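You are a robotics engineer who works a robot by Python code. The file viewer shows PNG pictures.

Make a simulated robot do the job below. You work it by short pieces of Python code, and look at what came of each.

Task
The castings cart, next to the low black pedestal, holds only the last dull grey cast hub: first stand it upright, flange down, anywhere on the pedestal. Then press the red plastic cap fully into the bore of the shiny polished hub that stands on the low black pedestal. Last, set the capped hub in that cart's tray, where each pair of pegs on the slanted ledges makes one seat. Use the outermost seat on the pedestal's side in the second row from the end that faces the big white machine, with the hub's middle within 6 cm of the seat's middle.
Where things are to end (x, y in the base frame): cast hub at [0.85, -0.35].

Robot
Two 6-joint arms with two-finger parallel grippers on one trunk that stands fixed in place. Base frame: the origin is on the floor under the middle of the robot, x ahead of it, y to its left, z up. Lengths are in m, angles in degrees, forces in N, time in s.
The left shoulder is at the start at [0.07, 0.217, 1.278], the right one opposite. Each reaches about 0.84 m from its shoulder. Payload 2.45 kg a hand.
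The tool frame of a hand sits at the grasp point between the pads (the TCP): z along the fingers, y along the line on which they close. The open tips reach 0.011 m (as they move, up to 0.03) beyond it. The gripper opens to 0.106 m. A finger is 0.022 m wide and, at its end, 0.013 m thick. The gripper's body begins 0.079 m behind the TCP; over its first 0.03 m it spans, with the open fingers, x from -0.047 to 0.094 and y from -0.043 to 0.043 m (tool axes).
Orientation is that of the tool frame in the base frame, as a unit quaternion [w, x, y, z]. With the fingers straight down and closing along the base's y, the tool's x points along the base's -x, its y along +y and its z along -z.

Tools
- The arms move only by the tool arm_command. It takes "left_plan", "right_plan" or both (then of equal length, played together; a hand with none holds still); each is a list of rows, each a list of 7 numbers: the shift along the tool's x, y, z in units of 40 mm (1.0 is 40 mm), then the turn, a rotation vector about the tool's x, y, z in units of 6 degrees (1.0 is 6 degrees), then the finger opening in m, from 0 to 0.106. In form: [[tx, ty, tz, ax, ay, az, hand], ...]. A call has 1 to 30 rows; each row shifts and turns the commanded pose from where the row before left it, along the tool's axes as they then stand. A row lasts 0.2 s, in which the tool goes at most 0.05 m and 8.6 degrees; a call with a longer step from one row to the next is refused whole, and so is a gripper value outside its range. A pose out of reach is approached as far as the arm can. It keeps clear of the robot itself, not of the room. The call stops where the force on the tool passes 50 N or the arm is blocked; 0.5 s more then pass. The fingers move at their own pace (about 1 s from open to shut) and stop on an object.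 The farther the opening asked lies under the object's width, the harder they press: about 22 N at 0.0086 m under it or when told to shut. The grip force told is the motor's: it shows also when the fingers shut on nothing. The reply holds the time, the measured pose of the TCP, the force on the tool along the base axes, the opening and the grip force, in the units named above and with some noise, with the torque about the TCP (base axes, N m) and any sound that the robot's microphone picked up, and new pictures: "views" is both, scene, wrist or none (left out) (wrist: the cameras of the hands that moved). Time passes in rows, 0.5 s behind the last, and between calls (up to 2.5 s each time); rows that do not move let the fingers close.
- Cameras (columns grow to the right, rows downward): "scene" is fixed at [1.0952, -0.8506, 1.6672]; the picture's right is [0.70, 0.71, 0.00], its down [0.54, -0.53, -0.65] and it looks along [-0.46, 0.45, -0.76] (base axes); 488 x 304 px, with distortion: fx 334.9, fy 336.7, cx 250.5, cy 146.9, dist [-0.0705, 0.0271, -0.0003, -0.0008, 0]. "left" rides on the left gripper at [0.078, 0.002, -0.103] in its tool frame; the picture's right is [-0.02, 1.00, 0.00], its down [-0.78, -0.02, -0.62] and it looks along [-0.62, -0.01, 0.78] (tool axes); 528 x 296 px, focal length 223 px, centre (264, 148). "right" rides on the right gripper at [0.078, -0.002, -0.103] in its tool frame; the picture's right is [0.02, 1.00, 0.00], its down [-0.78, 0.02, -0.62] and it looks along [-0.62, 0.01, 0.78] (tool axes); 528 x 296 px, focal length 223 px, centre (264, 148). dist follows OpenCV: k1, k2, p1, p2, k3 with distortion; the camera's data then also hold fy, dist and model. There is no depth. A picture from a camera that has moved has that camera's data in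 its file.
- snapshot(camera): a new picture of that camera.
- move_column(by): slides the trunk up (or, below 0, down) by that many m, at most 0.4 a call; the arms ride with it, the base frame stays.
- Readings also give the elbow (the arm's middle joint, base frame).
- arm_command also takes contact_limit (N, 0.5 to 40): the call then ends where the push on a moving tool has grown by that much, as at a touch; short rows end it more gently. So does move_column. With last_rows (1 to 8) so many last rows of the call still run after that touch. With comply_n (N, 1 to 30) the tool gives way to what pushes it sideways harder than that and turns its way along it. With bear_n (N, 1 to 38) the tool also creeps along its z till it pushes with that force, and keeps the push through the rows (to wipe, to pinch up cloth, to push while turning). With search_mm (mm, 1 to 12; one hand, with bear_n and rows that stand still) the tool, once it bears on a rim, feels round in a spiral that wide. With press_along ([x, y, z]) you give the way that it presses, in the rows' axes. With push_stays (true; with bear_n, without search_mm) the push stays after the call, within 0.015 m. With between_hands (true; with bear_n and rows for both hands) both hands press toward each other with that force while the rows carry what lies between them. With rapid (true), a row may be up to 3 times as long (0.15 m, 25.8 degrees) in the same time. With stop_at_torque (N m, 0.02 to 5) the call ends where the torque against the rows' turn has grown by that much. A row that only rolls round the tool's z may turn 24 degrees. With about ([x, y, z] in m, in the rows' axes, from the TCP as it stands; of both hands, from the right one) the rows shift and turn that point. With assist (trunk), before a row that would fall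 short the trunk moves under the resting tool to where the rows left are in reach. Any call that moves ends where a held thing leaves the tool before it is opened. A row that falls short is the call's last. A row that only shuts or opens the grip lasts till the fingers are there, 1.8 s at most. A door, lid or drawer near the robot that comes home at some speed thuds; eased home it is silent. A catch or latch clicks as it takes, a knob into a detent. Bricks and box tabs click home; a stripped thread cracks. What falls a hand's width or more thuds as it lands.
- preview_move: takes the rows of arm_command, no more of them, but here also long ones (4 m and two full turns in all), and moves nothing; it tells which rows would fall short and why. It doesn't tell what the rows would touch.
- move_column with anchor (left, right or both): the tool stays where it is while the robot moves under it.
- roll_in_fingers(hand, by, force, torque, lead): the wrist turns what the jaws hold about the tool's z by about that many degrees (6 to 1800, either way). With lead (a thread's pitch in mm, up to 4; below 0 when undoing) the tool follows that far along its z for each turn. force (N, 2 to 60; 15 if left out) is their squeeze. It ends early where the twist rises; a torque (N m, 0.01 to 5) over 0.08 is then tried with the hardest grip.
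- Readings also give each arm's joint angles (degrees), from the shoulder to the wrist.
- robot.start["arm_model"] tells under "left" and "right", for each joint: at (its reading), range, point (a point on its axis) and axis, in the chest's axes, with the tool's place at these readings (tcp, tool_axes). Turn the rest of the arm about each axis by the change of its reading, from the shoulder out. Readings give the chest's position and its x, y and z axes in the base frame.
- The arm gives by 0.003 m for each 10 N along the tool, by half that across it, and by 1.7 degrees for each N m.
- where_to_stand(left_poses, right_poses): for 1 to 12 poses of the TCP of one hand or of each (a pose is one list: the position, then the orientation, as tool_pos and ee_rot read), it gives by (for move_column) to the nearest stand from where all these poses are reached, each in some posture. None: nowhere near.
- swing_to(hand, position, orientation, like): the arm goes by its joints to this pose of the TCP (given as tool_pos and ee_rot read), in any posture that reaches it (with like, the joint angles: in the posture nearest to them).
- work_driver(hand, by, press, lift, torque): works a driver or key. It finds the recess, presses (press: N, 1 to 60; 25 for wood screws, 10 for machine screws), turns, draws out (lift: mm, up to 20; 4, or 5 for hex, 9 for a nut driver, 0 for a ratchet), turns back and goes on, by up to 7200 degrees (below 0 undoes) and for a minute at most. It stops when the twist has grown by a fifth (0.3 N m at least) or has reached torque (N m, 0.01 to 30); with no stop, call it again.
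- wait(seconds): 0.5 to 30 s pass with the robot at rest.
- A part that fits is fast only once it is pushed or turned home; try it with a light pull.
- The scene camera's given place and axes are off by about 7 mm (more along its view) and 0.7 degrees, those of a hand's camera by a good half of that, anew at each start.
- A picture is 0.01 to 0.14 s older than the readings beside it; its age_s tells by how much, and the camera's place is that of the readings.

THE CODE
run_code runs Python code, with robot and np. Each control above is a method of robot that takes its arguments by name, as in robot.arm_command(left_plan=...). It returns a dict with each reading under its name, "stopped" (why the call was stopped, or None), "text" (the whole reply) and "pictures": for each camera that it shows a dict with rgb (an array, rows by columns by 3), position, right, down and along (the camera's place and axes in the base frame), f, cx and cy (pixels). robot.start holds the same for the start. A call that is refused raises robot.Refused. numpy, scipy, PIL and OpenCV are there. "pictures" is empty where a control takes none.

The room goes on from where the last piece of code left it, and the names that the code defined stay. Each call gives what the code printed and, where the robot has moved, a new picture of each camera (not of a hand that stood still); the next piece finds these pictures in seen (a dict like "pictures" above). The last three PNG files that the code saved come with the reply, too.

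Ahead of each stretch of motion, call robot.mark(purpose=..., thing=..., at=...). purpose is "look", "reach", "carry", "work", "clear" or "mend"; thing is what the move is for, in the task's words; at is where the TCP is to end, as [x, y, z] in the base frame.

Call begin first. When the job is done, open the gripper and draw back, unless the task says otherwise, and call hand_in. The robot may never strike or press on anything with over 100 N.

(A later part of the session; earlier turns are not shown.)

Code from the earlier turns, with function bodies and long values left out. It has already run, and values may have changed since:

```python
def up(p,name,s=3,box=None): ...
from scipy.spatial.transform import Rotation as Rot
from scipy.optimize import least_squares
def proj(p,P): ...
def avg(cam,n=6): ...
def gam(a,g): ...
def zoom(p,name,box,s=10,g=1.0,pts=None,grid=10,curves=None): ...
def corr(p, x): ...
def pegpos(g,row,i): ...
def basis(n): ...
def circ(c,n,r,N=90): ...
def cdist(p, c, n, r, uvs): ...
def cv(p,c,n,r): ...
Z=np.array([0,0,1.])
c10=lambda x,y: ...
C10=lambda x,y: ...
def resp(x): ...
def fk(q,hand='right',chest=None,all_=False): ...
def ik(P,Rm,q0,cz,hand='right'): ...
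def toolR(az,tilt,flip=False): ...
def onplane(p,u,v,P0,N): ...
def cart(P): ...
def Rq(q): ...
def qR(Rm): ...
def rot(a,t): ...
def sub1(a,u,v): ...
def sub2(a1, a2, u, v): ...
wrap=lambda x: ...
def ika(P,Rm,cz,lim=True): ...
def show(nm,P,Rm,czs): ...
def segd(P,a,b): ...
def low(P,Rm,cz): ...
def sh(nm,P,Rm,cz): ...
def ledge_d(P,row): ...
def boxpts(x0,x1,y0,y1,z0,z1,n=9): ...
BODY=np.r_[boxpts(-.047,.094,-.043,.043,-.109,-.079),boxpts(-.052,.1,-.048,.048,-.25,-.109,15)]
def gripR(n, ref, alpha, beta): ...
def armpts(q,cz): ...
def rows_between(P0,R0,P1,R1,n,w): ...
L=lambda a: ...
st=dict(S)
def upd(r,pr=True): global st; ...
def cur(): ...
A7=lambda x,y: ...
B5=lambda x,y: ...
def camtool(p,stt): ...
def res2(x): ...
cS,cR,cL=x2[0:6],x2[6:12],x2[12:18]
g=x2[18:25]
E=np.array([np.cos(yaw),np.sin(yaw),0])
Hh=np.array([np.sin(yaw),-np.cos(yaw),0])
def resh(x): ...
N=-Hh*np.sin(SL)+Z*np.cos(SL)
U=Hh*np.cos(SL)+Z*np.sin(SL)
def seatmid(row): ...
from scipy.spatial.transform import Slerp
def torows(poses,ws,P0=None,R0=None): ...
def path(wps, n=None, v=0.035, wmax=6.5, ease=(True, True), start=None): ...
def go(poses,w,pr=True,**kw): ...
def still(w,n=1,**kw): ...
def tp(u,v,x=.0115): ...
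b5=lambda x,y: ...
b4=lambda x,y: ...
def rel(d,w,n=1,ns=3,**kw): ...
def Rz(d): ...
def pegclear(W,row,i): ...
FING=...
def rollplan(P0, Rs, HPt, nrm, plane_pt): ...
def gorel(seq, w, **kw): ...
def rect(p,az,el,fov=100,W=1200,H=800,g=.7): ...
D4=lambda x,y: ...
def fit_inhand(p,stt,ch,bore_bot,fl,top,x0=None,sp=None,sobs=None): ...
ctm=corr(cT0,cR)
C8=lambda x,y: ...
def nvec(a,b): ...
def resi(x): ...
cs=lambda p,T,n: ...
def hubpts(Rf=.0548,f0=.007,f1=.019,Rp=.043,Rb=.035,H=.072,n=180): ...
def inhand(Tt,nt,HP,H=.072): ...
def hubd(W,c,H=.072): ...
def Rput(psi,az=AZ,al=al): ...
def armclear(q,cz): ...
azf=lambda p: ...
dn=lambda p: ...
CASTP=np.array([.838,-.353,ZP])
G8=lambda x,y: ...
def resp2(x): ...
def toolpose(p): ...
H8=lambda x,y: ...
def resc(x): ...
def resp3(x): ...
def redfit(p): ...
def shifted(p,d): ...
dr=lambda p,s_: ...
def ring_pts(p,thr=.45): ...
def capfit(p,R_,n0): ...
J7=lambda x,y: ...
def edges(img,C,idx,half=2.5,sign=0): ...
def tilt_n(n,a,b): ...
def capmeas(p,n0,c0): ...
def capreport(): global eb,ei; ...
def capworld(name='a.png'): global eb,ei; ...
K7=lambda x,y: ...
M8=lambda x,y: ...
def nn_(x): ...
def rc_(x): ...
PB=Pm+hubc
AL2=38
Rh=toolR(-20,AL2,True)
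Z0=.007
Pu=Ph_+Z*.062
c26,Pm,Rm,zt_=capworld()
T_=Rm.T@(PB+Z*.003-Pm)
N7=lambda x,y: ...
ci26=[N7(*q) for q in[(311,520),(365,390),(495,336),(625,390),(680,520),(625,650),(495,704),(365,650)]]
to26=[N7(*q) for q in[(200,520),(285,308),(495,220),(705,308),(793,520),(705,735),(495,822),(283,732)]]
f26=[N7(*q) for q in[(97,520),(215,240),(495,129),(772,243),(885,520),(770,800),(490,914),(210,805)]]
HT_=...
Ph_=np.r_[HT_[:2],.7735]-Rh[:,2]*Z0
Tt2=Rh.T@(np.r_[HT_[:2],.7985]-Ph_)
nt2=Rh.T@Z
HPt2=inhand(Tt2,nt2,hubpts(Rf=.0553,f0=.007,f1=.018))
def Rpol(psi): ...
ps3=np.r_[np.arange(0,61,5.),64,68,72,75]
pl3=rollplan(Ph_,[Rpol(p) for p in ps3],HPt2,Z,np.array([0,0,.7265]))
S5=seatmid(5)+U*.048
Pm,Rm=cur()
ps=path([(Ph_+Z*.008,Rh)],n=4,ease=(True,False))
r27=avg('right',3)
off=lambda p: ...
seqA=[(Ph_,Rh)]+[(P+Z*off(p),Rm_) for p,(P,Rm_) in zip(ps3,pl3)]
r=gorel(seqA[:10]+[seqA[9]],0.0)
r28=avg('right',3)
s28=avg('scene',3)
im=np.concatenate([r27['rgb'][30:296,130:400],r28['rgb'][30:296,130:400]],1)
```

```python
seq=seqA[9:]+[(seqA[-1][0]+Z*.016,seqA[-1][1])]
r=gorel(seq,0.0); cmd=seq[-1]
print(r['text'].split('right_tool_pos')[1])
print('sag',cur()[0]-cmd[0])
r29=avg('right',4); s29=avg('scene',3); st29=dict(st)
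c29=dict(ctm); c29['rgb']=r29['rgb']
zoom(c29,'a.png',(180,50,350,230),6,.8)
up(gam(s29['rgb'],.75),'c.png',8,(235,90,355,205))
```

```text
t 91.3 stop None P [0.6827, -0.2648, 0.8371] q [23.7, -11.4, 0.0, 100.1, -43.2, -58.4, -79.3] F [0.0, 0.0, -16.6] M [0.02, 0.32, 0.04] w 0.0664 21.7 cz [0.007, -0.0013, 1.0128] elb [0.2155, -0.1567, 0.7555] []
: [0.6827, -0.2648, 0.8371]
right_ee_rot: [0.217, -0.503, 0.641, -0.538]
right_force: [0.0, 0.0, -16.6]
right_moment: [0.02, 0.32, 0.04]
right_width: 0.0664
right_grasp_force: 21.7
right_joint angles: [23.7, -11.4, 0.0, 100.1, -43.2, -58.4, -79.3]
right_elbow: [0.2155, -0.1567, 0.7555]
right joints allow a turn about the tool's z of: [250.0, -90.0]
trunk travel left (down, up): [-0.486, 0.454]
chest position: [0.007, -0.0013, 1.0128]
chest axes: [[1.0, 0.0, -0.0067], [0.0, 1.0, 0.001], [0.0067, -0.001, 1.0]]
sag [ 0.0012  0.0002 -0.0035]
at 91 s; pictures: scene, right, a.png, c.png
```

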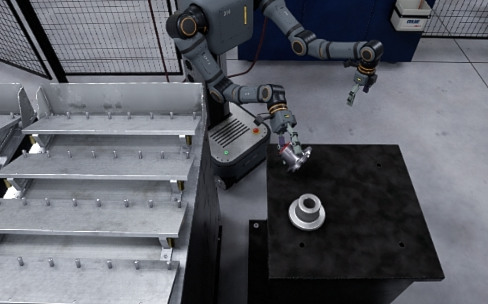

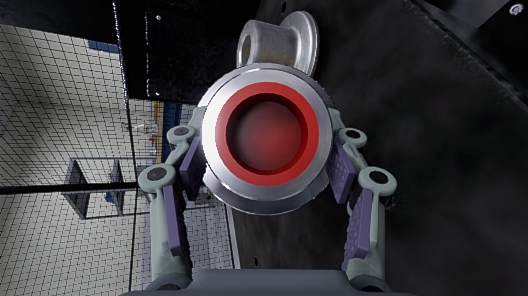

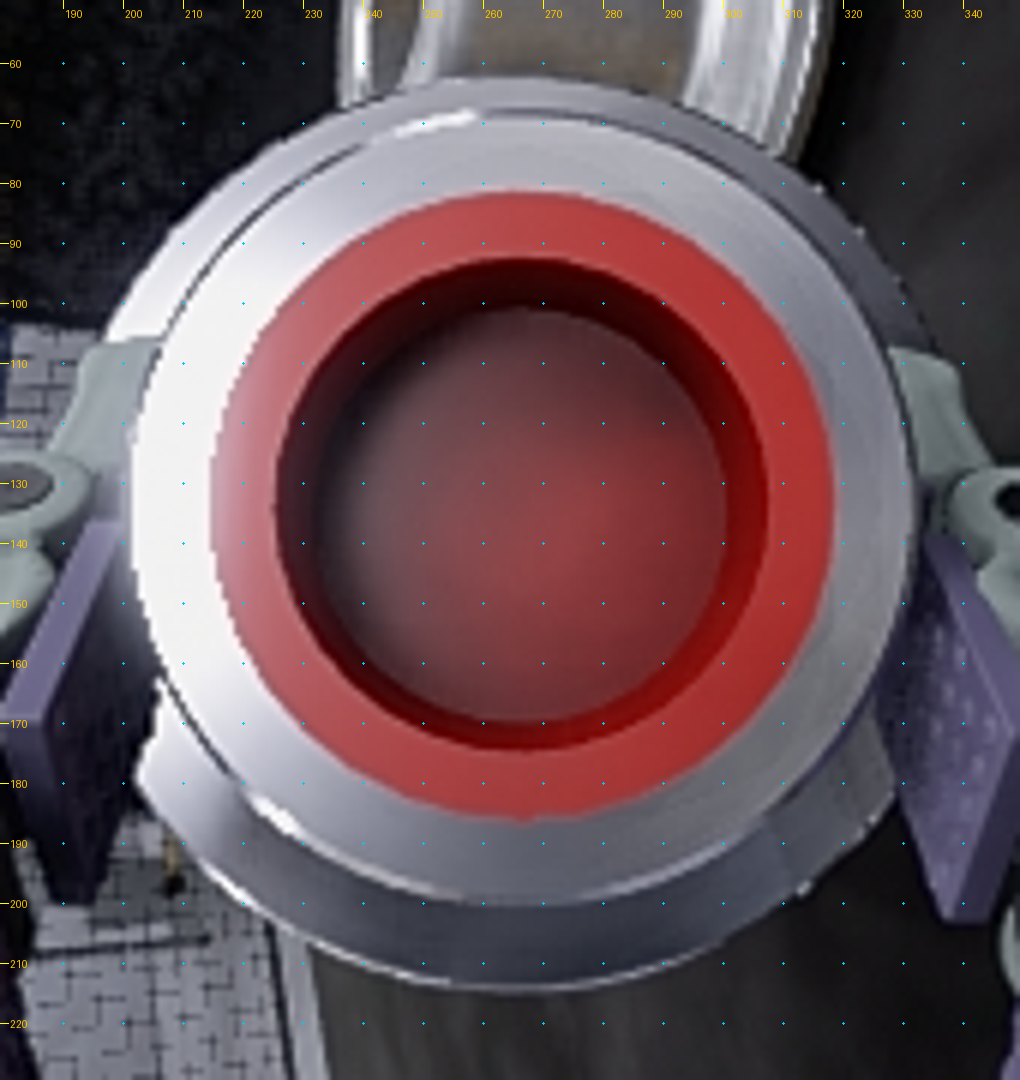

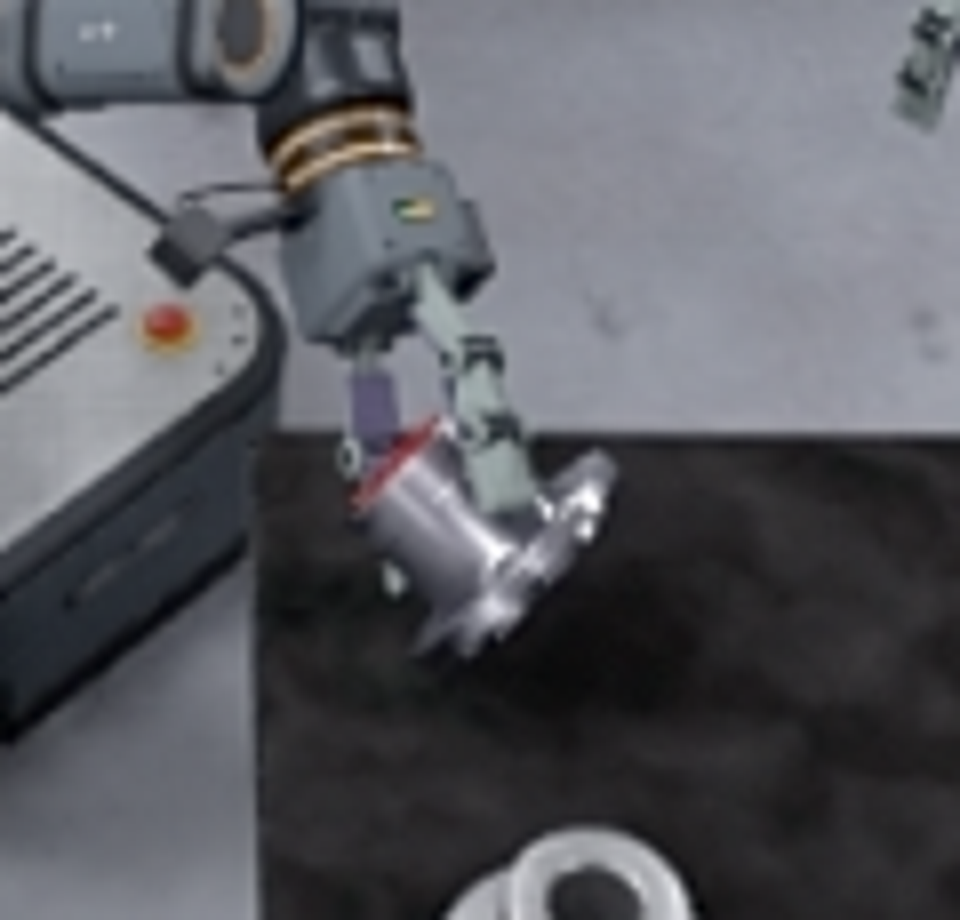

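```python
Q6=lambda x,y:(180+x/6,50+y/6)
ci29=[Q6(*q) for q in[(275,505),(347,330),(520,257),(697,332),(769,508),(695,680),(520,751),(346,678)]]
f29=[Q6(*q) for q in[(105,338),(200,205),(340,108),(510,76),(690,108),(830,198),(935,345),(137,785),(250,907),(400,977),(520,993),(680,962),(805,892),(890,797)]]
def resi2(x):
    T=x[:3]; n=nvec(x[3],x[4]); return np.r_[cdist(ctm,T+n*.0025,n,.0194,ci29),cdist(ctm,T-n*.0535,n,.0556,f29)]
o=least_squares(resi2,np.r_[Tt2,np.radians(38),0],x_scale=.01); print(o.x,np.degrees(o.x[3]),np.std(o.fun),Tt2)
Tt3=o.x[:3]; nt3=nvec(o.x[3],o.x[4]); al3=np.degrees(o.x[3]); HPt3=inhand(Tt3,nt3,hubpts(Rf=.0553,f0=.007,f1=.018))
Rs0=gripR(N,-U,al3,0); tl0=al3+24.8
Ps0=seatmid(5)+U*(.0478+.007)-Rs0@(Tt3-nt3*.072)
ps4=np.arange(0,56,5.)
Rseat=lambda p:Rs0@Rot.from_rotvec([0,np.radians(4*(p/55)**2),0]).as_matrix()@Rz(p)
print(Rseat(55)[:,2],Rs0[:,2])
pl4=rollplan(Ps0,[Rseat(p) for p in ps4],HPt3,N,seatmid(5))
CZ2=1.34; plan4=[]
for p,(P,Rm_) in zip(ps4,pl4):
    d=P-Ps0; P=Ps0+E*(d@E)*.9+U*(d@U)*.8+N*(d@N); plan4.append((P,Rm_))
    W=P+HPt3@Rm_.T; q=low(P,Rm_,CZ2); ft=W[(W@N).argmin()]-seatmid(5)
    print(p,P,np.round(q).astype(int),round(armclear(q,CZ2),3),'peg %.4f %.4f'%(pegclear(W,5,7),pegclear(W,5,8)),'body %.3f'%min(ledge_d(P+BODY@Rm_.T,6).min(),pegclear(P+BODY@Rm_.T,6,7)),'fing %.3f'%min(ledge_d(P+FING@Rm_.T,5).min(),pegclear(P+FING@Rm_.T,5,7)),'need %.2f'%np.sqrt(1-Rm_[2,1]**2),'foot %.3f %.3f'%(ft@E,ft@U))
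RISE=CZ2-1.0128; c1=(cmd[0]+Z*RISE,cmd[1])
Pd,Rd=plan4[-1]; Ppre=Pd+N*.03
sl_=Slerp([0,1],Rot.from_matrix([c1[1],Rd]))
car=path([(np.array([.63,-.46,1.15]),sl_(.4).as_matrix()),(Ppre+Z*.06+[.03,.02,0],sl_(.85).as_matrix()),(Ppre,Rd)],v=.03,start=c1)
for P,Rm_ in car:
    q=low(P,Rm_,CZ2); W=P+HPt3@Rm_.T
    print(P,np.round(q).astype(int),round(armclear(q,CZ2),3),'hub-ledge %.3f'%min(ledge_d(W,k).min() for k in(4,5,6)),'body %.3f'%ledge_d(P+BODY@Rm_.T,6).min(),'need %.2f'%np.sqrt(1-Rm_[2,1]**2))
print([round(armclear(low(cmd[0]+Z*dz,cmd[1],1.0128+dz),1.0128+dz),3) for dz in np.linspace(0,RISE,6)])
```

```text
[ 0.0157 -0.001  -0.011   0.6623 -0.0169] 37.948804075569626 0.30267358672803935 [ 0.0154 -0.     -0.0127]
[ 0.6495 -0.6498 -0.3948] [ 0.6285 -0.6288 -0.4579]
0.0 [ 0.509  -0.5873  0.9667] [ -12   49    0   93  -14  -47 -102] 0.083 peg 0.0062 0.0060 body 0.019 fing 0.027 need 1.00 foot 0.043 0.055
5.0 [ 0.5084 -0.5899  0.969 ] [-13  49   0  93 -13 -47 -96] 0.086 peg 0.0079 0.0082 body 0.018 fing 0.026 need 1.00 foot -0.043 0.056
10.0 [ 0.5073 -0.5924  0.9718] [-13  50   0  93 -13 -47 -91] 0.089 peg 0.0095 0.0105 body 0.018 fing 0.026 need 0.99 foot -0.043 0.057
15.0 [ 0.506  -0.5949  0.9744] [-14  51   0  93 -13 -47 -85] 0.092 peg 0.0110 0.0129 body 0.018 fing 0.025 need 0.97 foot -0.042 0.056
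20.0 [ 0.5045 -0.5975  0.9767] [-14  52   0  94 -13 -47 -79] 0.094 peg 0.0124 0.0155 body 0.018 fing 0.024 need 0.95 foot -0.042 0.057
25.0 [ 0.5027 -0.6     0.9788] [-15  54   0  94 -13 -47 -73] 0.095 peg 0.0139 0.0185 body 0.018 fing 0.024 need 0.93 foot -0.042 0.058
30.0 [ 0.5008 -0.6026  0.9807] [-16  54   0  94 -13 -47 -66] 0.096 peg 0.0153 0.0216 body 0.018 fing 0.023 need 0.89 foot -0.042 0.058
35.0 [ 0.4987 -0.6051  0.9822] [-17  55   0  94 -13 -47 -60] 0.097 peg 0.0167 0.0247 body 0.018 fing 0.022 need 0.86 foot -0.042 0.059
40.0 [ 0.4963 -0.6076  0.9835] [-18  56   0  94 -14 -47 -53] 0.096 peg 0.0181 0.0278 body 0.018 fing 0.021 need 0.81 foot -0.042 0.061
45.0 [ 0.4938 -0.61    0.9846] [-18  57   0  95 -15 -47 -46] 0.096 peg 0.0195 0.0307 body 0.018 fing 0.021 need 0.77 foot -0.042 0.062
50.0 [ 0.4912 -0.6123  0.9853] [-19  58   0  95 -16 -46 -39] 0.094 peg 0.0209 0.0334 body 0.018 fing 0.020 need 0.71 foot -0.042 0.062
55.0 [ 0.4884 -0.6144  0.986 ] [-20  58   0  95 -17 -46 -32] 0.092 peg 0.0223 0.0361 body 0.018 fing 0.019 need 0.66 foot -0.053 0.057
[ 0.6806 -0.279   1.1677] [ 24  -9   0  99 -42 -59 -77] 0.226 hub-ledge 0.320 body 0.292 need 0.41
[ 0.6776 -0.3049  1.167 ] [ 24  -4   0 100 -37 -60 -78] 0.204 hub-ledge 0.304 body 0.279 need 0.42
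[ 0.6725 -0.3343  1.1655] [ 23   2   0 101 -33 -62 -77] 0.182 hub-ledge 0.286 body 0.266 need 0.43
[ 0.6658 -0.3625  1.1634] [ 22   8   0 102 -28 -63 -77] 0.167 hub-ledge 0.267 body 0.256 need 0.45
[ 0.6579 -0.3895  1.1606] [ 21  14   0 102 -24 -64 -76] 0.157 hub-ledge 0.248 body 0.247 need 0.46
[ 0.649  -0.415   1.1573] [ 19  19   0 103 -20 -64 -74] 0.151 hub-ledge 0.225 body 0.237 need 0.48
[ 0.6393 -0.4391  1.1536] [ 17  25   0 103 -16 -64 -72] 0.149 hub-ledge 0.204 body 0.227 need 0.49
[ 0.6292 -0.4617  1.1497] [ 15  30   0 104 -13 -64 -70] 0.149 hub-ledge 0.184 body 0.216 need 0.51
[ 0.616  -0.4837  1.144 ] [ 12  36   0 104  -9 -64 -67] 0.153 hub-ledge 0.164 body 0.202 need 0.53
[ 0.5989 -0.5054  1.1359] [  8  43   0 105  -6 -63 -62] 0.162 hub-ledge 0.144 body 0.184 need 0.54
[ 0.5793 -0.5262  1.1256] [  2  51   0 106  -3 -61 -56] 0.177 hub-ledge 0.127 body 0.164 need 0.56
[ 0.5587 -0.5455  1.1134] [ -6  60   0 107  -2 -59 -47] 0.194 hub-ledge 0.113 body 0.146 need 0.58
[ 0.5385 -0.5627  1.0996] [-14  70   0 108  -1 -57 -35] 0.185 hub-ledge 0.102 body 0.131 need 0.59
[ 0.5203 -0.5772  1.0845] [-25  82   0 108  -1 -56 -20] 0.177 hub-ledge 0.090 body 0.116 need 0.61
Traceback (most recent call last):
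  File "code62", line 26, in <module>
    print(P,np.round(q).astype(int),round(armclear(q,CZ2),3),'hub-ledge %.3f'%min(ledge_d(W,k).min() for k in(4,5,6)),'body %.3f'%ledge_d(P+BODY@Rm_.T,6).min(),'need %.2f'%np.sqrt(1-Rm_[2,1]**2))
            ~~~~~~~~^^^
TypeError: loop of ufunc does not support argument 0 of type NoneType which has no callable rint method
at 91 s; pictures: none, as the robot has not moved
```

```python
CZ2=1.40; RISE=CZ2-1.0128; c1=(cmd[0]+Z*RISE,cmd[1])
Ppre=Pd+N*.028
car=path([(np.array([.63,-.46,1.165]),sl_(.4).as_matrix()),(Ppre+Z*.045+[.03,.02,0],sl_(.85).as_matrix()),(Ppre,Rd)],v=.03,start=c1)
for P,Rm_ in car+plan4[::-3]+[plan4[0]]:
    q=low(P,Rm_,CZ2); W=P+HPt3@Rm_.T
    print(P,None if q is None else (np.round(q).astype(int),round(armclear(q,CZ2),3)),'hub-ledge %.3f'%min(ledge_d(W,k).min() for k in(4,5,6)),'body %.3f'%ledge_d(P+BODY@Rm_.T,6).min(),'need %.2f'%np.sqrt(1-Rm_[2,1]**2))
print([round(armclear(low(cmd[0]+Z*dz,cmd[1],1.0128+dz),1.0128+dz),3) for dz in np.linspace(0,RISE,6)])
print(robot.preview_move(right_plan=torows(car,[0]*len(car),*c1))['text'])
```

```text
[ 0.6804 -0.2789  1.2253] (array([ 24,  -9,   0,  99, -42, -58, -77]), np.float64(0.263)) hub-ledge 0.355 body 0.340 need 0.41
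[ 0.6773 -0.3045  1.2201] (array([ 23,  -4,   0, 100, -38, -59, -77]), np.float64(0.243)) hub-ledge 0.336 body 0.325 need 0.42
[ 0.6722 -0.3335  1.213 ] (array([ 22,   2,   0, 100, -33, -60, -76]), np.float64(0.224)) hub-ledge 0.315 body 0.310 need 0.43
[ 0.6658 -0.3614  1.205 ] (array([ 21,   7,   0, 101, -29, -60, -75]), np.float64(0.212)) hub-ledge 0.294 body 0.295 need 0.45
[ 0.6581 -0.3879  1.1961] (array([ 19,  13,   0, 101, -26, -60, -73]), np.float64(0.203)) hub-ledge 0.273 body 0.280 need 0.46
[ 0.6495 -0.4131  1.1865] (array([ 17,  18,   0, 101, -22, -60, -72]), np.float64(0.197)) hub-ledge 0.248 body 0.265 need 0.48
[ 0.6403 -0.4368  1.1763] (array([ 15,  23,   0, 101, -19, -59, -69]), np.float64(0.193)) hub-ledge 0.222 body 0.249 need 0.49
[ 0.6305 -0.4589  1.1656] (array([ 12,  27,   0, 100, -17, -58, -67]), np.float64(0.191)) hub-ledge 0.199 body 0.232 need 0.51
[ 0.6189 -0.4798  1.154 ] (array([ 10,  32,   0, 100, -15, -57, -64]), np.float64(0.191)) hub-ledge 0.175 body 0.213 need 0.52
[ 0.6039 -0.5002  1.1412] (array([  6,  36,   0, 100, -14, -56, -61]), np.float64(0.191)) hub-ledge 0.152 body 0.191 need 0.54
[ 0.5867 -0.5196  1.1271] (array([  2,  41,   0, 100, -13, -54, -57]), np.float64(0.193)) hub-ledge 0.130 body 0.169 need 0.56
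[ 0.568  -0.5379  1.1118] (array([ -3,  45,   0, 100, -12, -53, -52]), np.float64(0.192)) hub-ledge 0.112 body 0.147 need 0.57
[ 0.5489 -0.5549  1.0955] (array([ -8,  49,   0, 100, -13, -51, -47]), np.float64(0.18)) hub-ledge 0.097 body 0.127 need 0.59
[ 0.5303 -0.5702  1.0782] (array([-12,  52,   0,  99, -14, -49, -42]), np.float64(0.169)) hub-ledge 0.083 body 0.110 need 0.60
[ 0.5132 -0.5837  1.06  ] (array([-16,  54,   0,  97, -17, -47, -37]), np.float64(0.156)) hub-ledge 0.068 body 0.092 need 0.62
[ 0.4978 -0.5951  1.0396] (array([-18,  53,   0,  95, -20, -46, -35]), np.float64(0.137)) hub-ledge 0.051 body 0.072 need 0.64
[ 0.4859 -0.6027  1.021 ] (array([-19,  52,   0,  93, -23, -44, -34]), np.float64(0.119)) hub-ledge 0.036 body 0.055 need 0.65
[ 0.4801 -0.6061  1.0114] (array([-19,  51,   0,  91, -24, -43, -33]), np.float64(0.111)) hub-ledge 0.028 body 0.046 need 0.66
[ 0.4884 -0.6144  0.986 ] (array([-14,  45,   0,  84, -28, -38, -35]), np.float64(0.092)) hub-ledge 0.000 body 0.018 need 0.66
[ 0.4963 -0.6076  0.9835] (array([-12,  44,   0,  84, -25, -39, -55]), np.float64(0.096)) hub-ledge 0.000 body 0.018 need 0.81
[ 0.5027 -0.6     0.9788] (array([-10,  42,   0,  83, -23, -39, -74]), np.float64(0.096)) hub-ledge -0.000 body 0.018 need 0.93
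[ 0.5073 -0.5924  0.9718] (array([ -8,  40,   0,  82, -23, -39, -91]), np.float64(0.09)) hub-ledge 0.000 body 0.018 need 0.99
[ 0.509  -0.5873  0.9667] (array([  -8,   39,    0,   82,  -24,  -39, -101]), np.float64(0.085)) hub-ledge -0.001 body 0.019 need 1.00
[np.float64(0.177), np.float64(0.179), np.float64(0.185), np.float64(0.198), np.float64(0.23), np.float64(0.274)]
every row is in reach
at 91 s; pictures: scene
```

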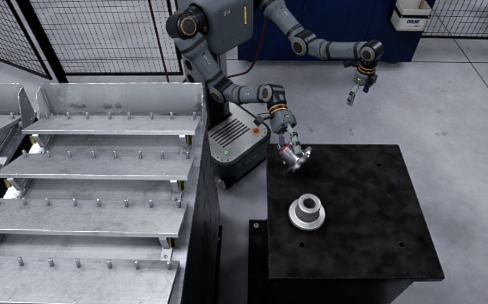

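```python
robot.mark(purpose='carry',thing='capped hub',at=L(Ps0-U*.007))
r=upd(robot.move_column(by=float(RISE)))
P0,R0=cur(); print(P0-c1[0])
assert r['stopped'] is None and r['right_width']>.064 and r['right_force'][2]<-13
car=path([(np.array([.63,-.46,1.165]),sl_(.4).as_matrix()),(Ppre+Z*.045+[.03,.02,0],sl_(.85).as_matrix()),(Ppre,Rd)],v=.03,start=(P0,R0))
r=go(car,0.0); cmd=car[-1]; print(cur()[0]-Ppre,np.degrees(Rot.from_matrix(Rd.T@cur()[1]).as_rotvec()))
r30=avg('right',4); s30=avg('scene',3); st30=dict(st)
r30c=corr(r30,cR); s30c=corr(s30,cS); Pm,Rm=cur()
cs3=lambda p,T,n:[cv(p,T+n*.0025,n,.0194),cv(p,T-n*.0535,n,.0556)]
zoom(r30c,'a.png',(0,0,528,296),3,1.1,pts=[proj(r30c,pegpos(g,a,b))[0]-.5 for a in(4,5) for b in(6,7,8)],curves=cs3(ctm,Tt3,nt3),grid=0)
zoom(s30c,'c.png',(110,50,230,200),7,.9,curves=cs3(s30c,Pm+Rm@Tt3,Rm@nt3),grid=0)
```

```text
t 96.6 stop None P [0.6842, -0.2666, 1.2244] q [23.6, -11.5, 0.0, 100.5, -43.2, -58.6, -79.6] F [0.7, 0.7, -17.6] M [0.03, 0.35, 0.02] w 0.0664 21.9 cz [0.0102, -0.0014, 1.3985] elb [0.2123, -0.1572, 1.1428] []
[ 0.0027 -0.0016 -0.0034]
t 101.4 stop None P [0.4814, -0.6034, 1.0093] q [-20.5, 52.2, 0.0, 93.8, -24.2, -45.4, -31.4] F [0.4, 0.7, -17.6] M [0.13, 0.31, 0.04] w 0.0664 22.2 cz [0.006, -0.0052, 1.3989] elb [0.0349, -0.4509, 1.2158] []
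[ 0.0013  0.0027 -0.0021] [-0.1794  0.245   0.2796]
at 101 s; pictures: scene, right, left, a.png, c.png
```

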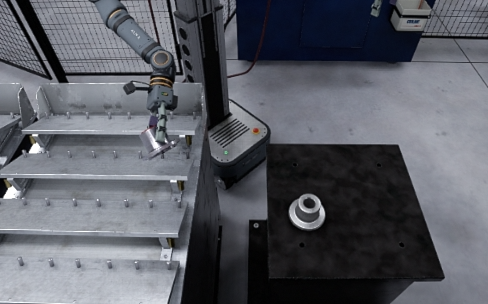

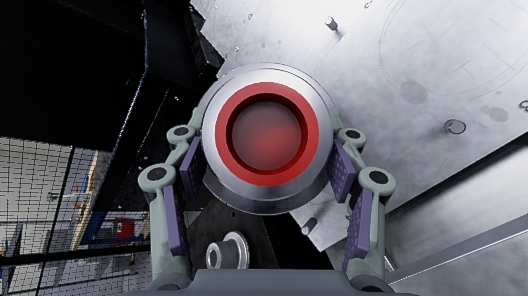

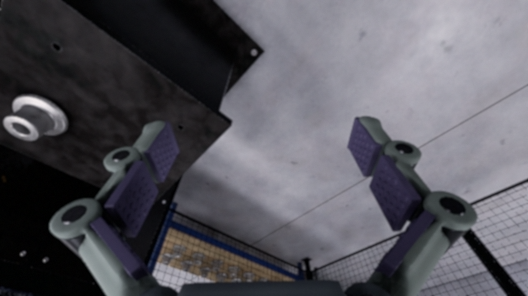

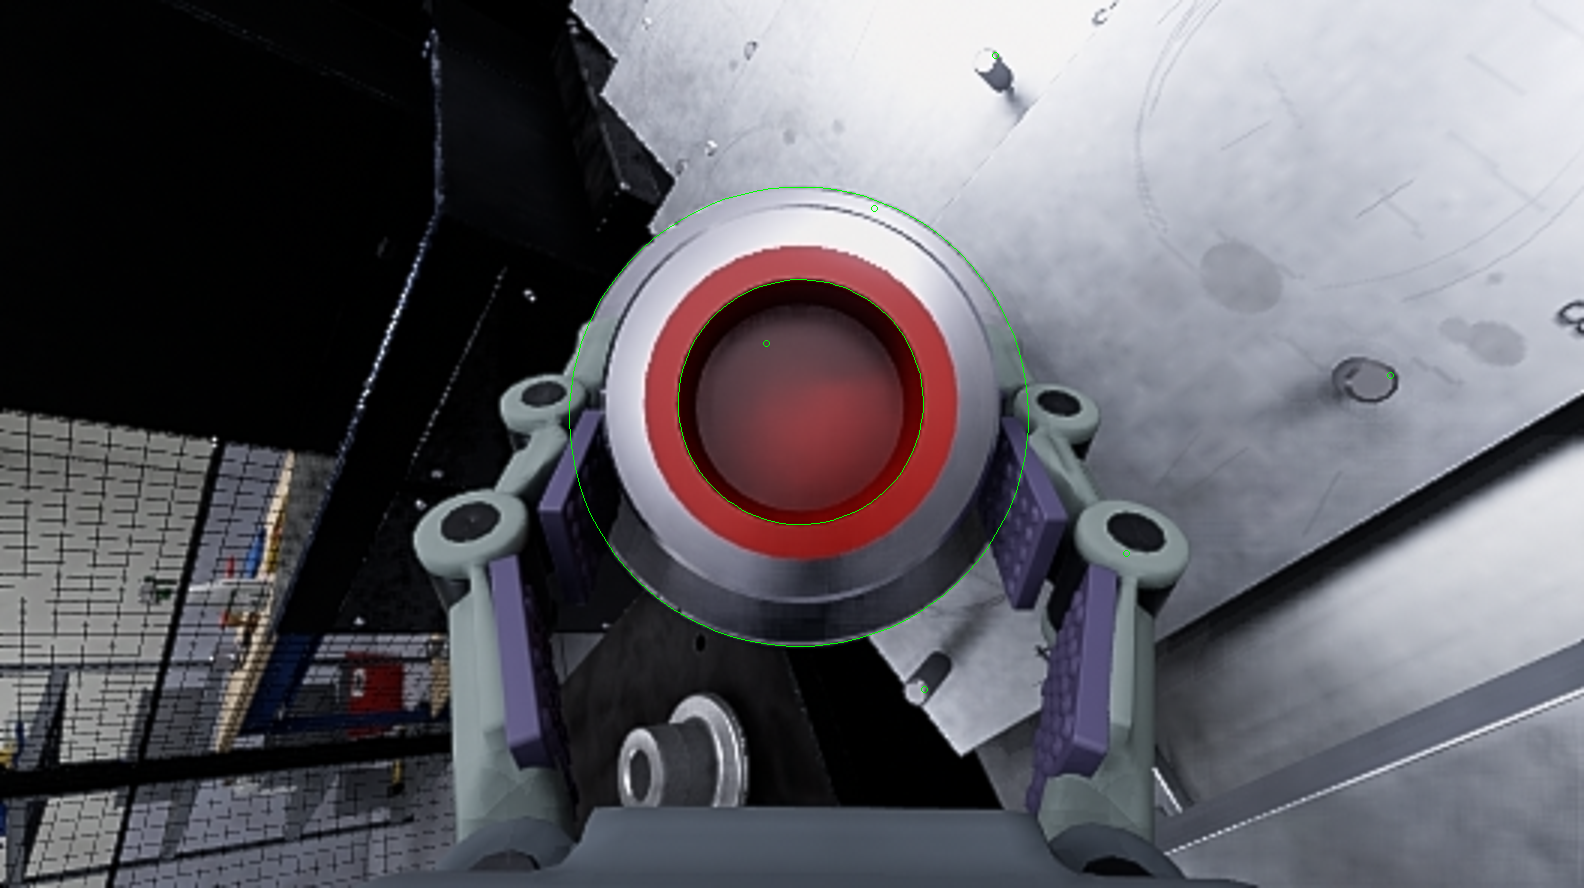

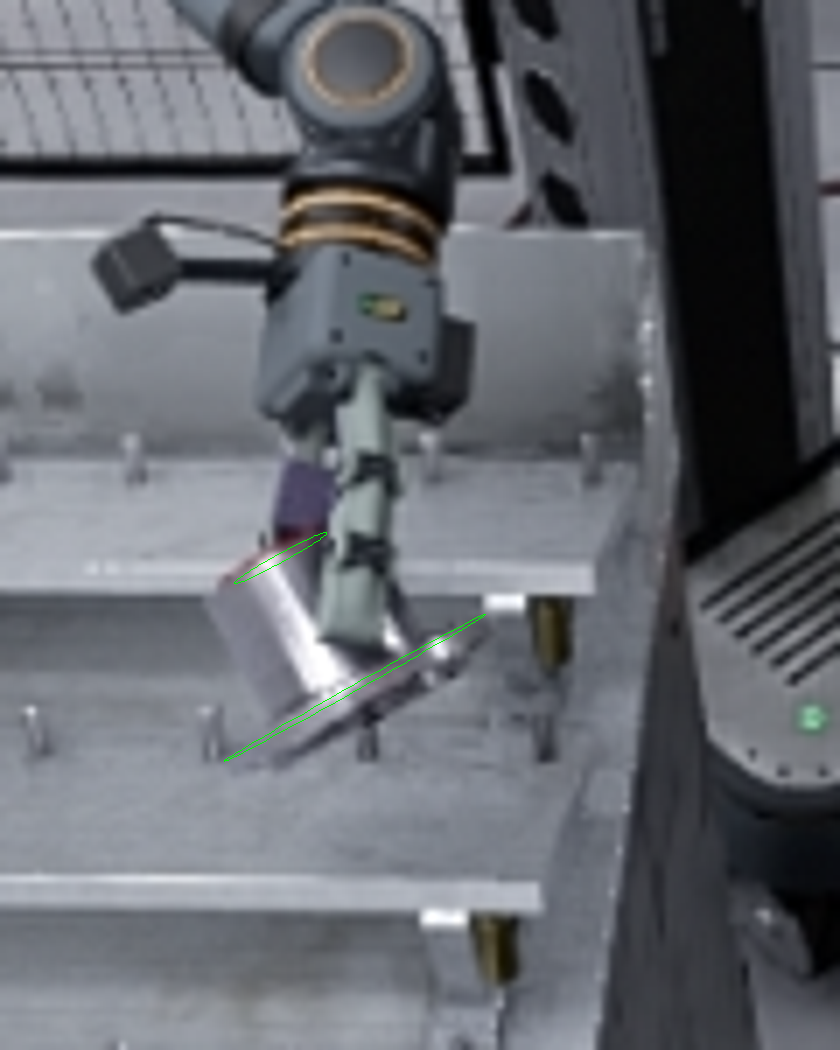

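```python
P0,R0=cur(); d1=Pd+N*.010-P0
seq=[(P0,R0),(P0+d1*.5,R0),(P0+d1,R0)]+[(P0+d1-N*.003*k,R0) for k in range(1,8)]
r=gorel(seq,0.0,contact_limit=5)
P0,R0=cur(); d=P0-Pd; print('touch off plan E,U,N',d@E,d@U,d@N)
assert r['stopped'] is not None and abs(d@N)<.009
back=plan4[::-1]; pb=ps4[::-1]
corrEU=-(E*(d@E)+U*(d@U))
dn=lambda p:np.interp(p,[0,25,45,55],[-.0045,-.003,-.0015,0])
seqB=[(P+N*dn(p)+corrEU*(1-p/55),Rm_) for p,(P,Rm_) in zip(pb,back)]
r=gorel(seqB+[seqB[-1]],0.0)
P0,R0=cur(); hb=P0+R0@(Tt3-nt3*.072)-seatmid(5); print('hub base E,U,N',hb@E,hb@U,hb@N,'tilt',np.degrees(np.arccos((R0@nt3)@N)),'F E,U,N',np.array(r['right_force'])@np.c_[E,U,N])
r31=avg('right',4); s31=avg('scene',3); st31=dict(st)
r31c=corr(r31,cR); s31c=corr(s31,cS); Pm,Rm=cur()
zoom(r31c,'a.png',(130,40,400,296),4,1.1,pts=[proj(r31c,pegpos(g,a,b))[0]-.5 for a in(4,5) for b in(6,7,8)],curves=cs3(ctm,Tt3,nt3),grid=0)
zoom(s31c,'c.png',(120,90,220,200),9,.9,grid=0)
```

```text
t 104.0 stop stopped in row 9 (right hand): the force on the tool changed by as much as was asked; the commanded pose now lies on the row's line, as far along as the tool got P [0.4868, -0.6151, 0.9846] q [-15.5, 46.6, 0.0, 86.1, -27.9, -39.9, -33.7] F [-1.0, 2.0, -14.4] M [0.14, 0.36, -0.03] w 0.0664 21.7 cz [0.0063, -0.0032, 1.3978] elb [0.0449, -0.434, 1.1929] []
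touch off plan E,U,N -0.0016182279783865806 -0.0011822390094990397 -0.0009646880228307637
t 106.7 stop None P [0.5106, -0.5887, 0.9635] q [-8.4, 39.1, 0.0, 82.5, -25.0, -39.5, -99.5] F [-4.3, 3.1, -8.3] M [0.21, 0.13, -0.1] w 0.0664 21.2 cz [0.0047, -0.0018, 1.3986] elb [0.0658, -0.4035, 1.1675] []
hub base E,U,N 0.0005499599100697742 0.055728603350847485 -0.0037858725094324255 tilt 0.5898493742658354 F E,U,N [-0.8499 -8.2313 -5.3398]
at 107 s; pictures: scene, right, a.png, c.png
```

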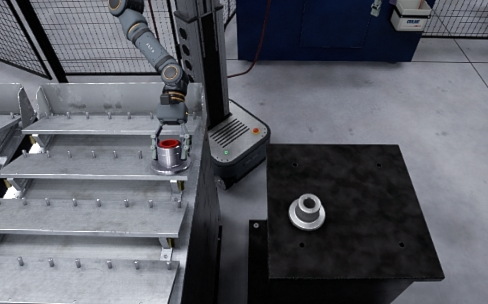

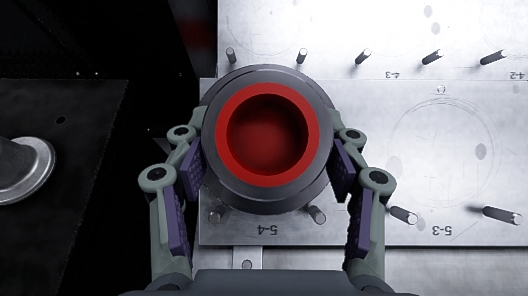

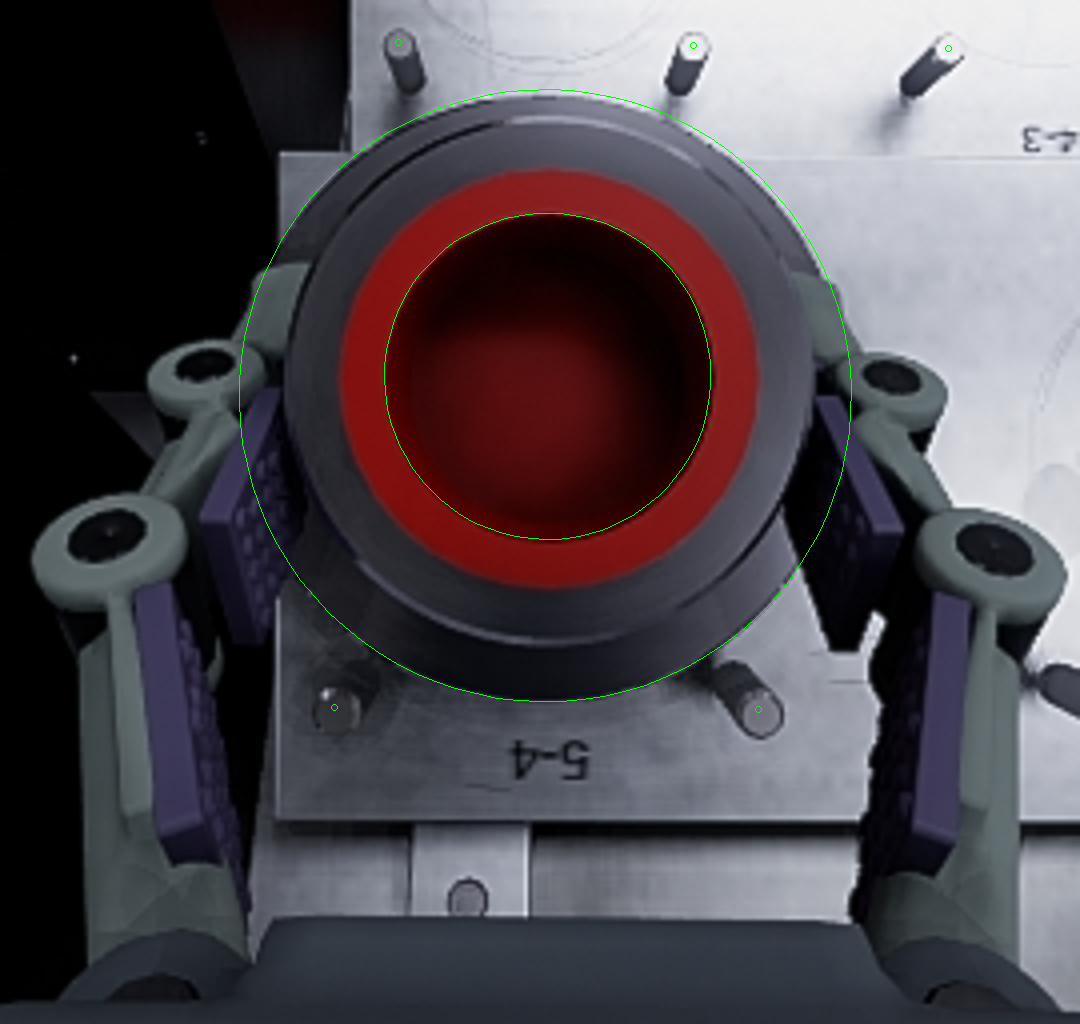

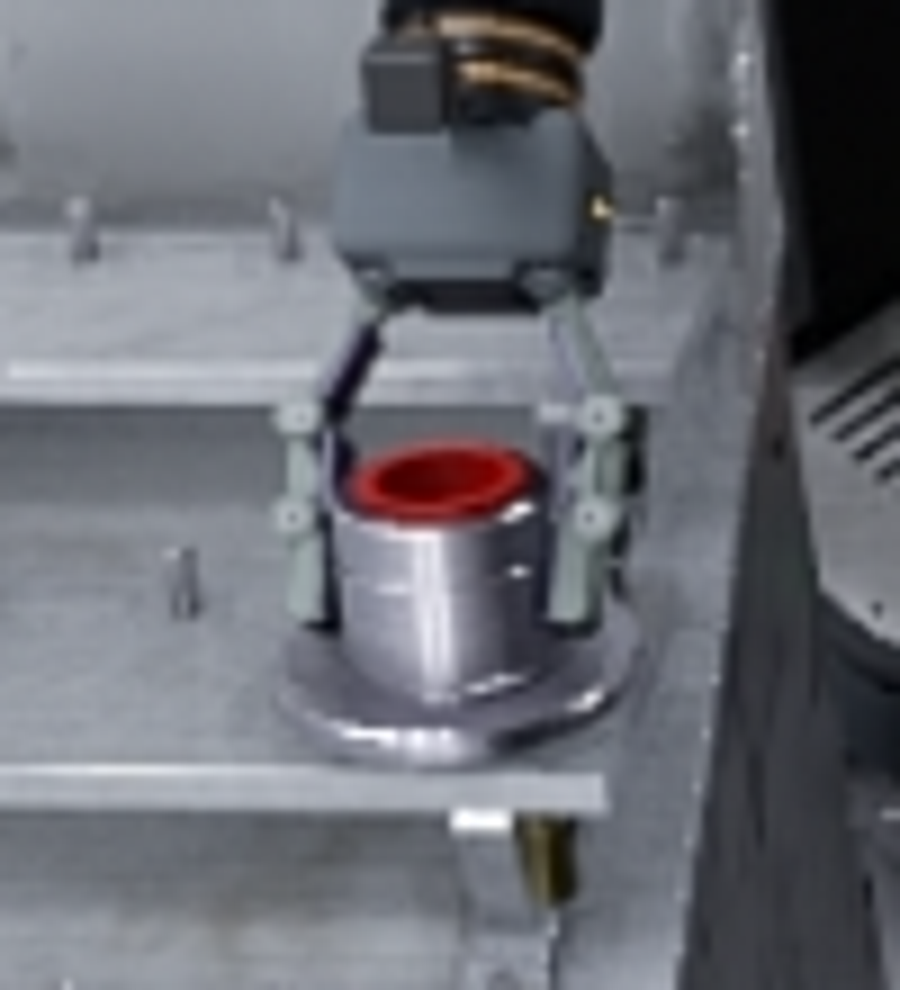

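```python
r=rel(-U*.0105-E*.0004,0.0,n=4,ns=2)
P0,R0=cur(); hb=P0+R0@(Tt3-nt3*.072)-seatmid(5); print('hub base E,U,N',hb@E,hb@U,hb@N,'F E,U,N',np.array(r['right_force'])@np.c_[E,U,N])
r32=avg('right',4); r32c=corr(r32,cR)
zoom(r32c,'a.png',(170,150,370,260),6,.6,grid=0)
```

```text
t 107.9 stop None P [0.506, -0.5843, 0.9612] q [-9.7, 38.6, 0.0, 83.5, -26.9, -39.7, -98.0] F [1.2, -3.7, -4.1] M [0.06, -0.02, -0.05] w 0.0664 22.1 cz [0.0047, -0.0023, 1.3987] elb [0.0607, -0.3991, 1.1632] []
hub base E,U,N 0.00018855821449216472 0.04938470198098616 -0.003158996111026075 F E,U,N [-1.7669  1.4259 -5.1754]
at 108 s; pictures: scene, right, a.png
```

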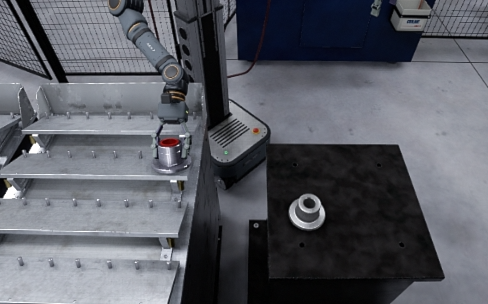

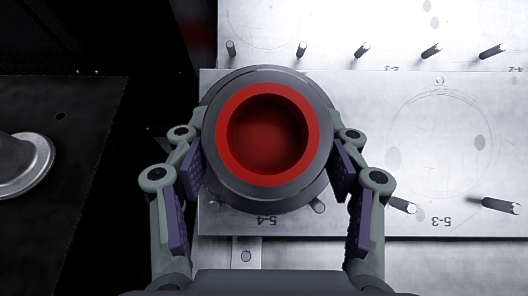

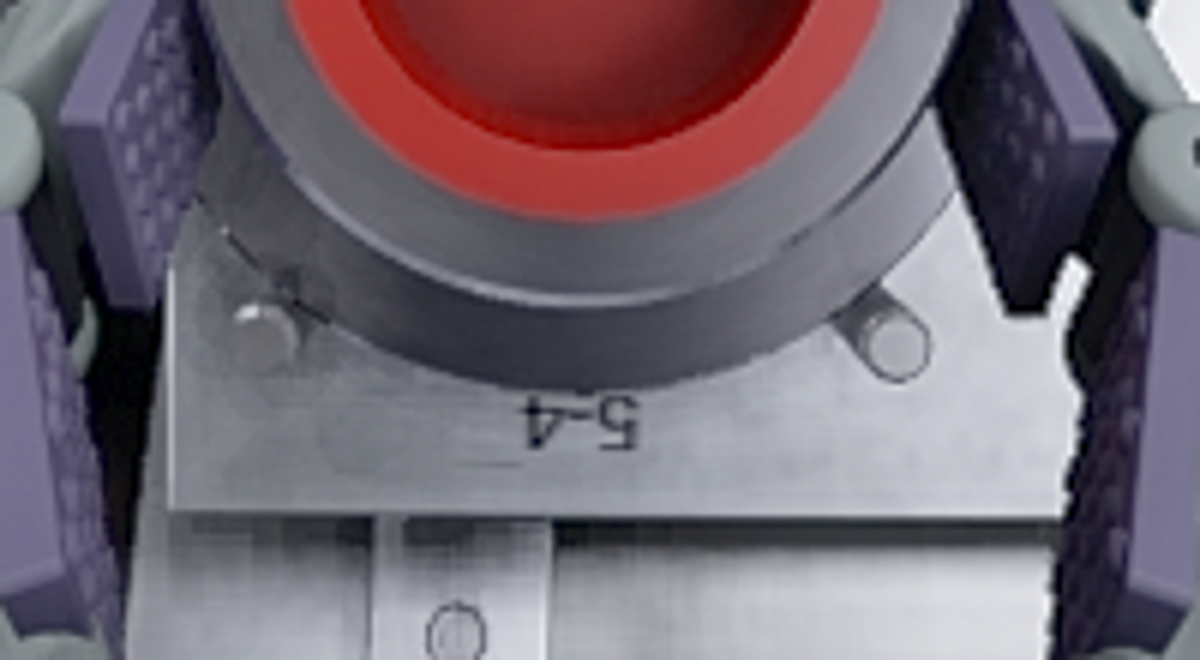

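```python
P0,R0=cur(); Pe=P0+N*.04+Z*.085+Hh*.015
sh('end',Pe,R0,1.3987)
robot.mark(purpose='clear',thing='capped hub',at=L(Pe))
r=still(.106)
P0,R0=cur()
ps=path([(P0+N*.04,R0),(Pe,R0)],v=.032)
print(robot.preview_move(right_plan=torows(ps,[.106]*len(ps)))['text'])
r=go(ps+[ps[-1]],.106)
r33=avg('right',5); s33=avg('scene',5); r33c=corr(r33,cR); s33c=corr(s33,cS)
zoom(r33c,'a.png',(190,130,340,280),7,1.0,grid=10)
B5_=seatmid(5)+U*.048
zoom(s33c,'b.png',(135,120,205,190),12,.9,curves=[cv(s33c,B5_+N*.0745,N,.0249),cv(s33c,B5_+N*.018,N,.0556)],grid=0)
C_=np.r_[CASTP[:2],.727]
zoom(s33c,'c.png',(0,0,488,304),3,.8,curves=[cv(s33c,C_+Z*.072,Z,.033),cv(s33c,C_+Z*.018,Z,.055)],grid=0)
```

```text
end 1.3987 d 0.435 ([-18, 63, 0, 102, -6, -55, -94], np.float64(0.185))
t 111.2 stop None P [0.5034, -0.5832, 0.9605] q [-9.6, 38.9, 0.0, 83.4, -25.4, -39.9, -99.0] F [0.4, 0.3, -0.5] M [0.0, -0.04, 0.02] w 0.106 0.2 cz [0.0041, -0.0013, 1.3985] elb [0.0614, -0.4021, 1.1668] []
every row is in reach
t 113.2 stop None P [0.5066, -0.5825, 1.0778] q [-18.3, 63.0, 0.0, 102.8, -5.4, -55.0, -93.3] F [0.0, 0.8, 0.2] M [0.02, -0.01, 0.02] w 0.106 0.0 cz [0.0038, -0.0015, 1.3985] elb [0.0523, -0.4793, 1.2611] []
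at 113 s; pictures: scene, right, a.png, b.png, c.png
```

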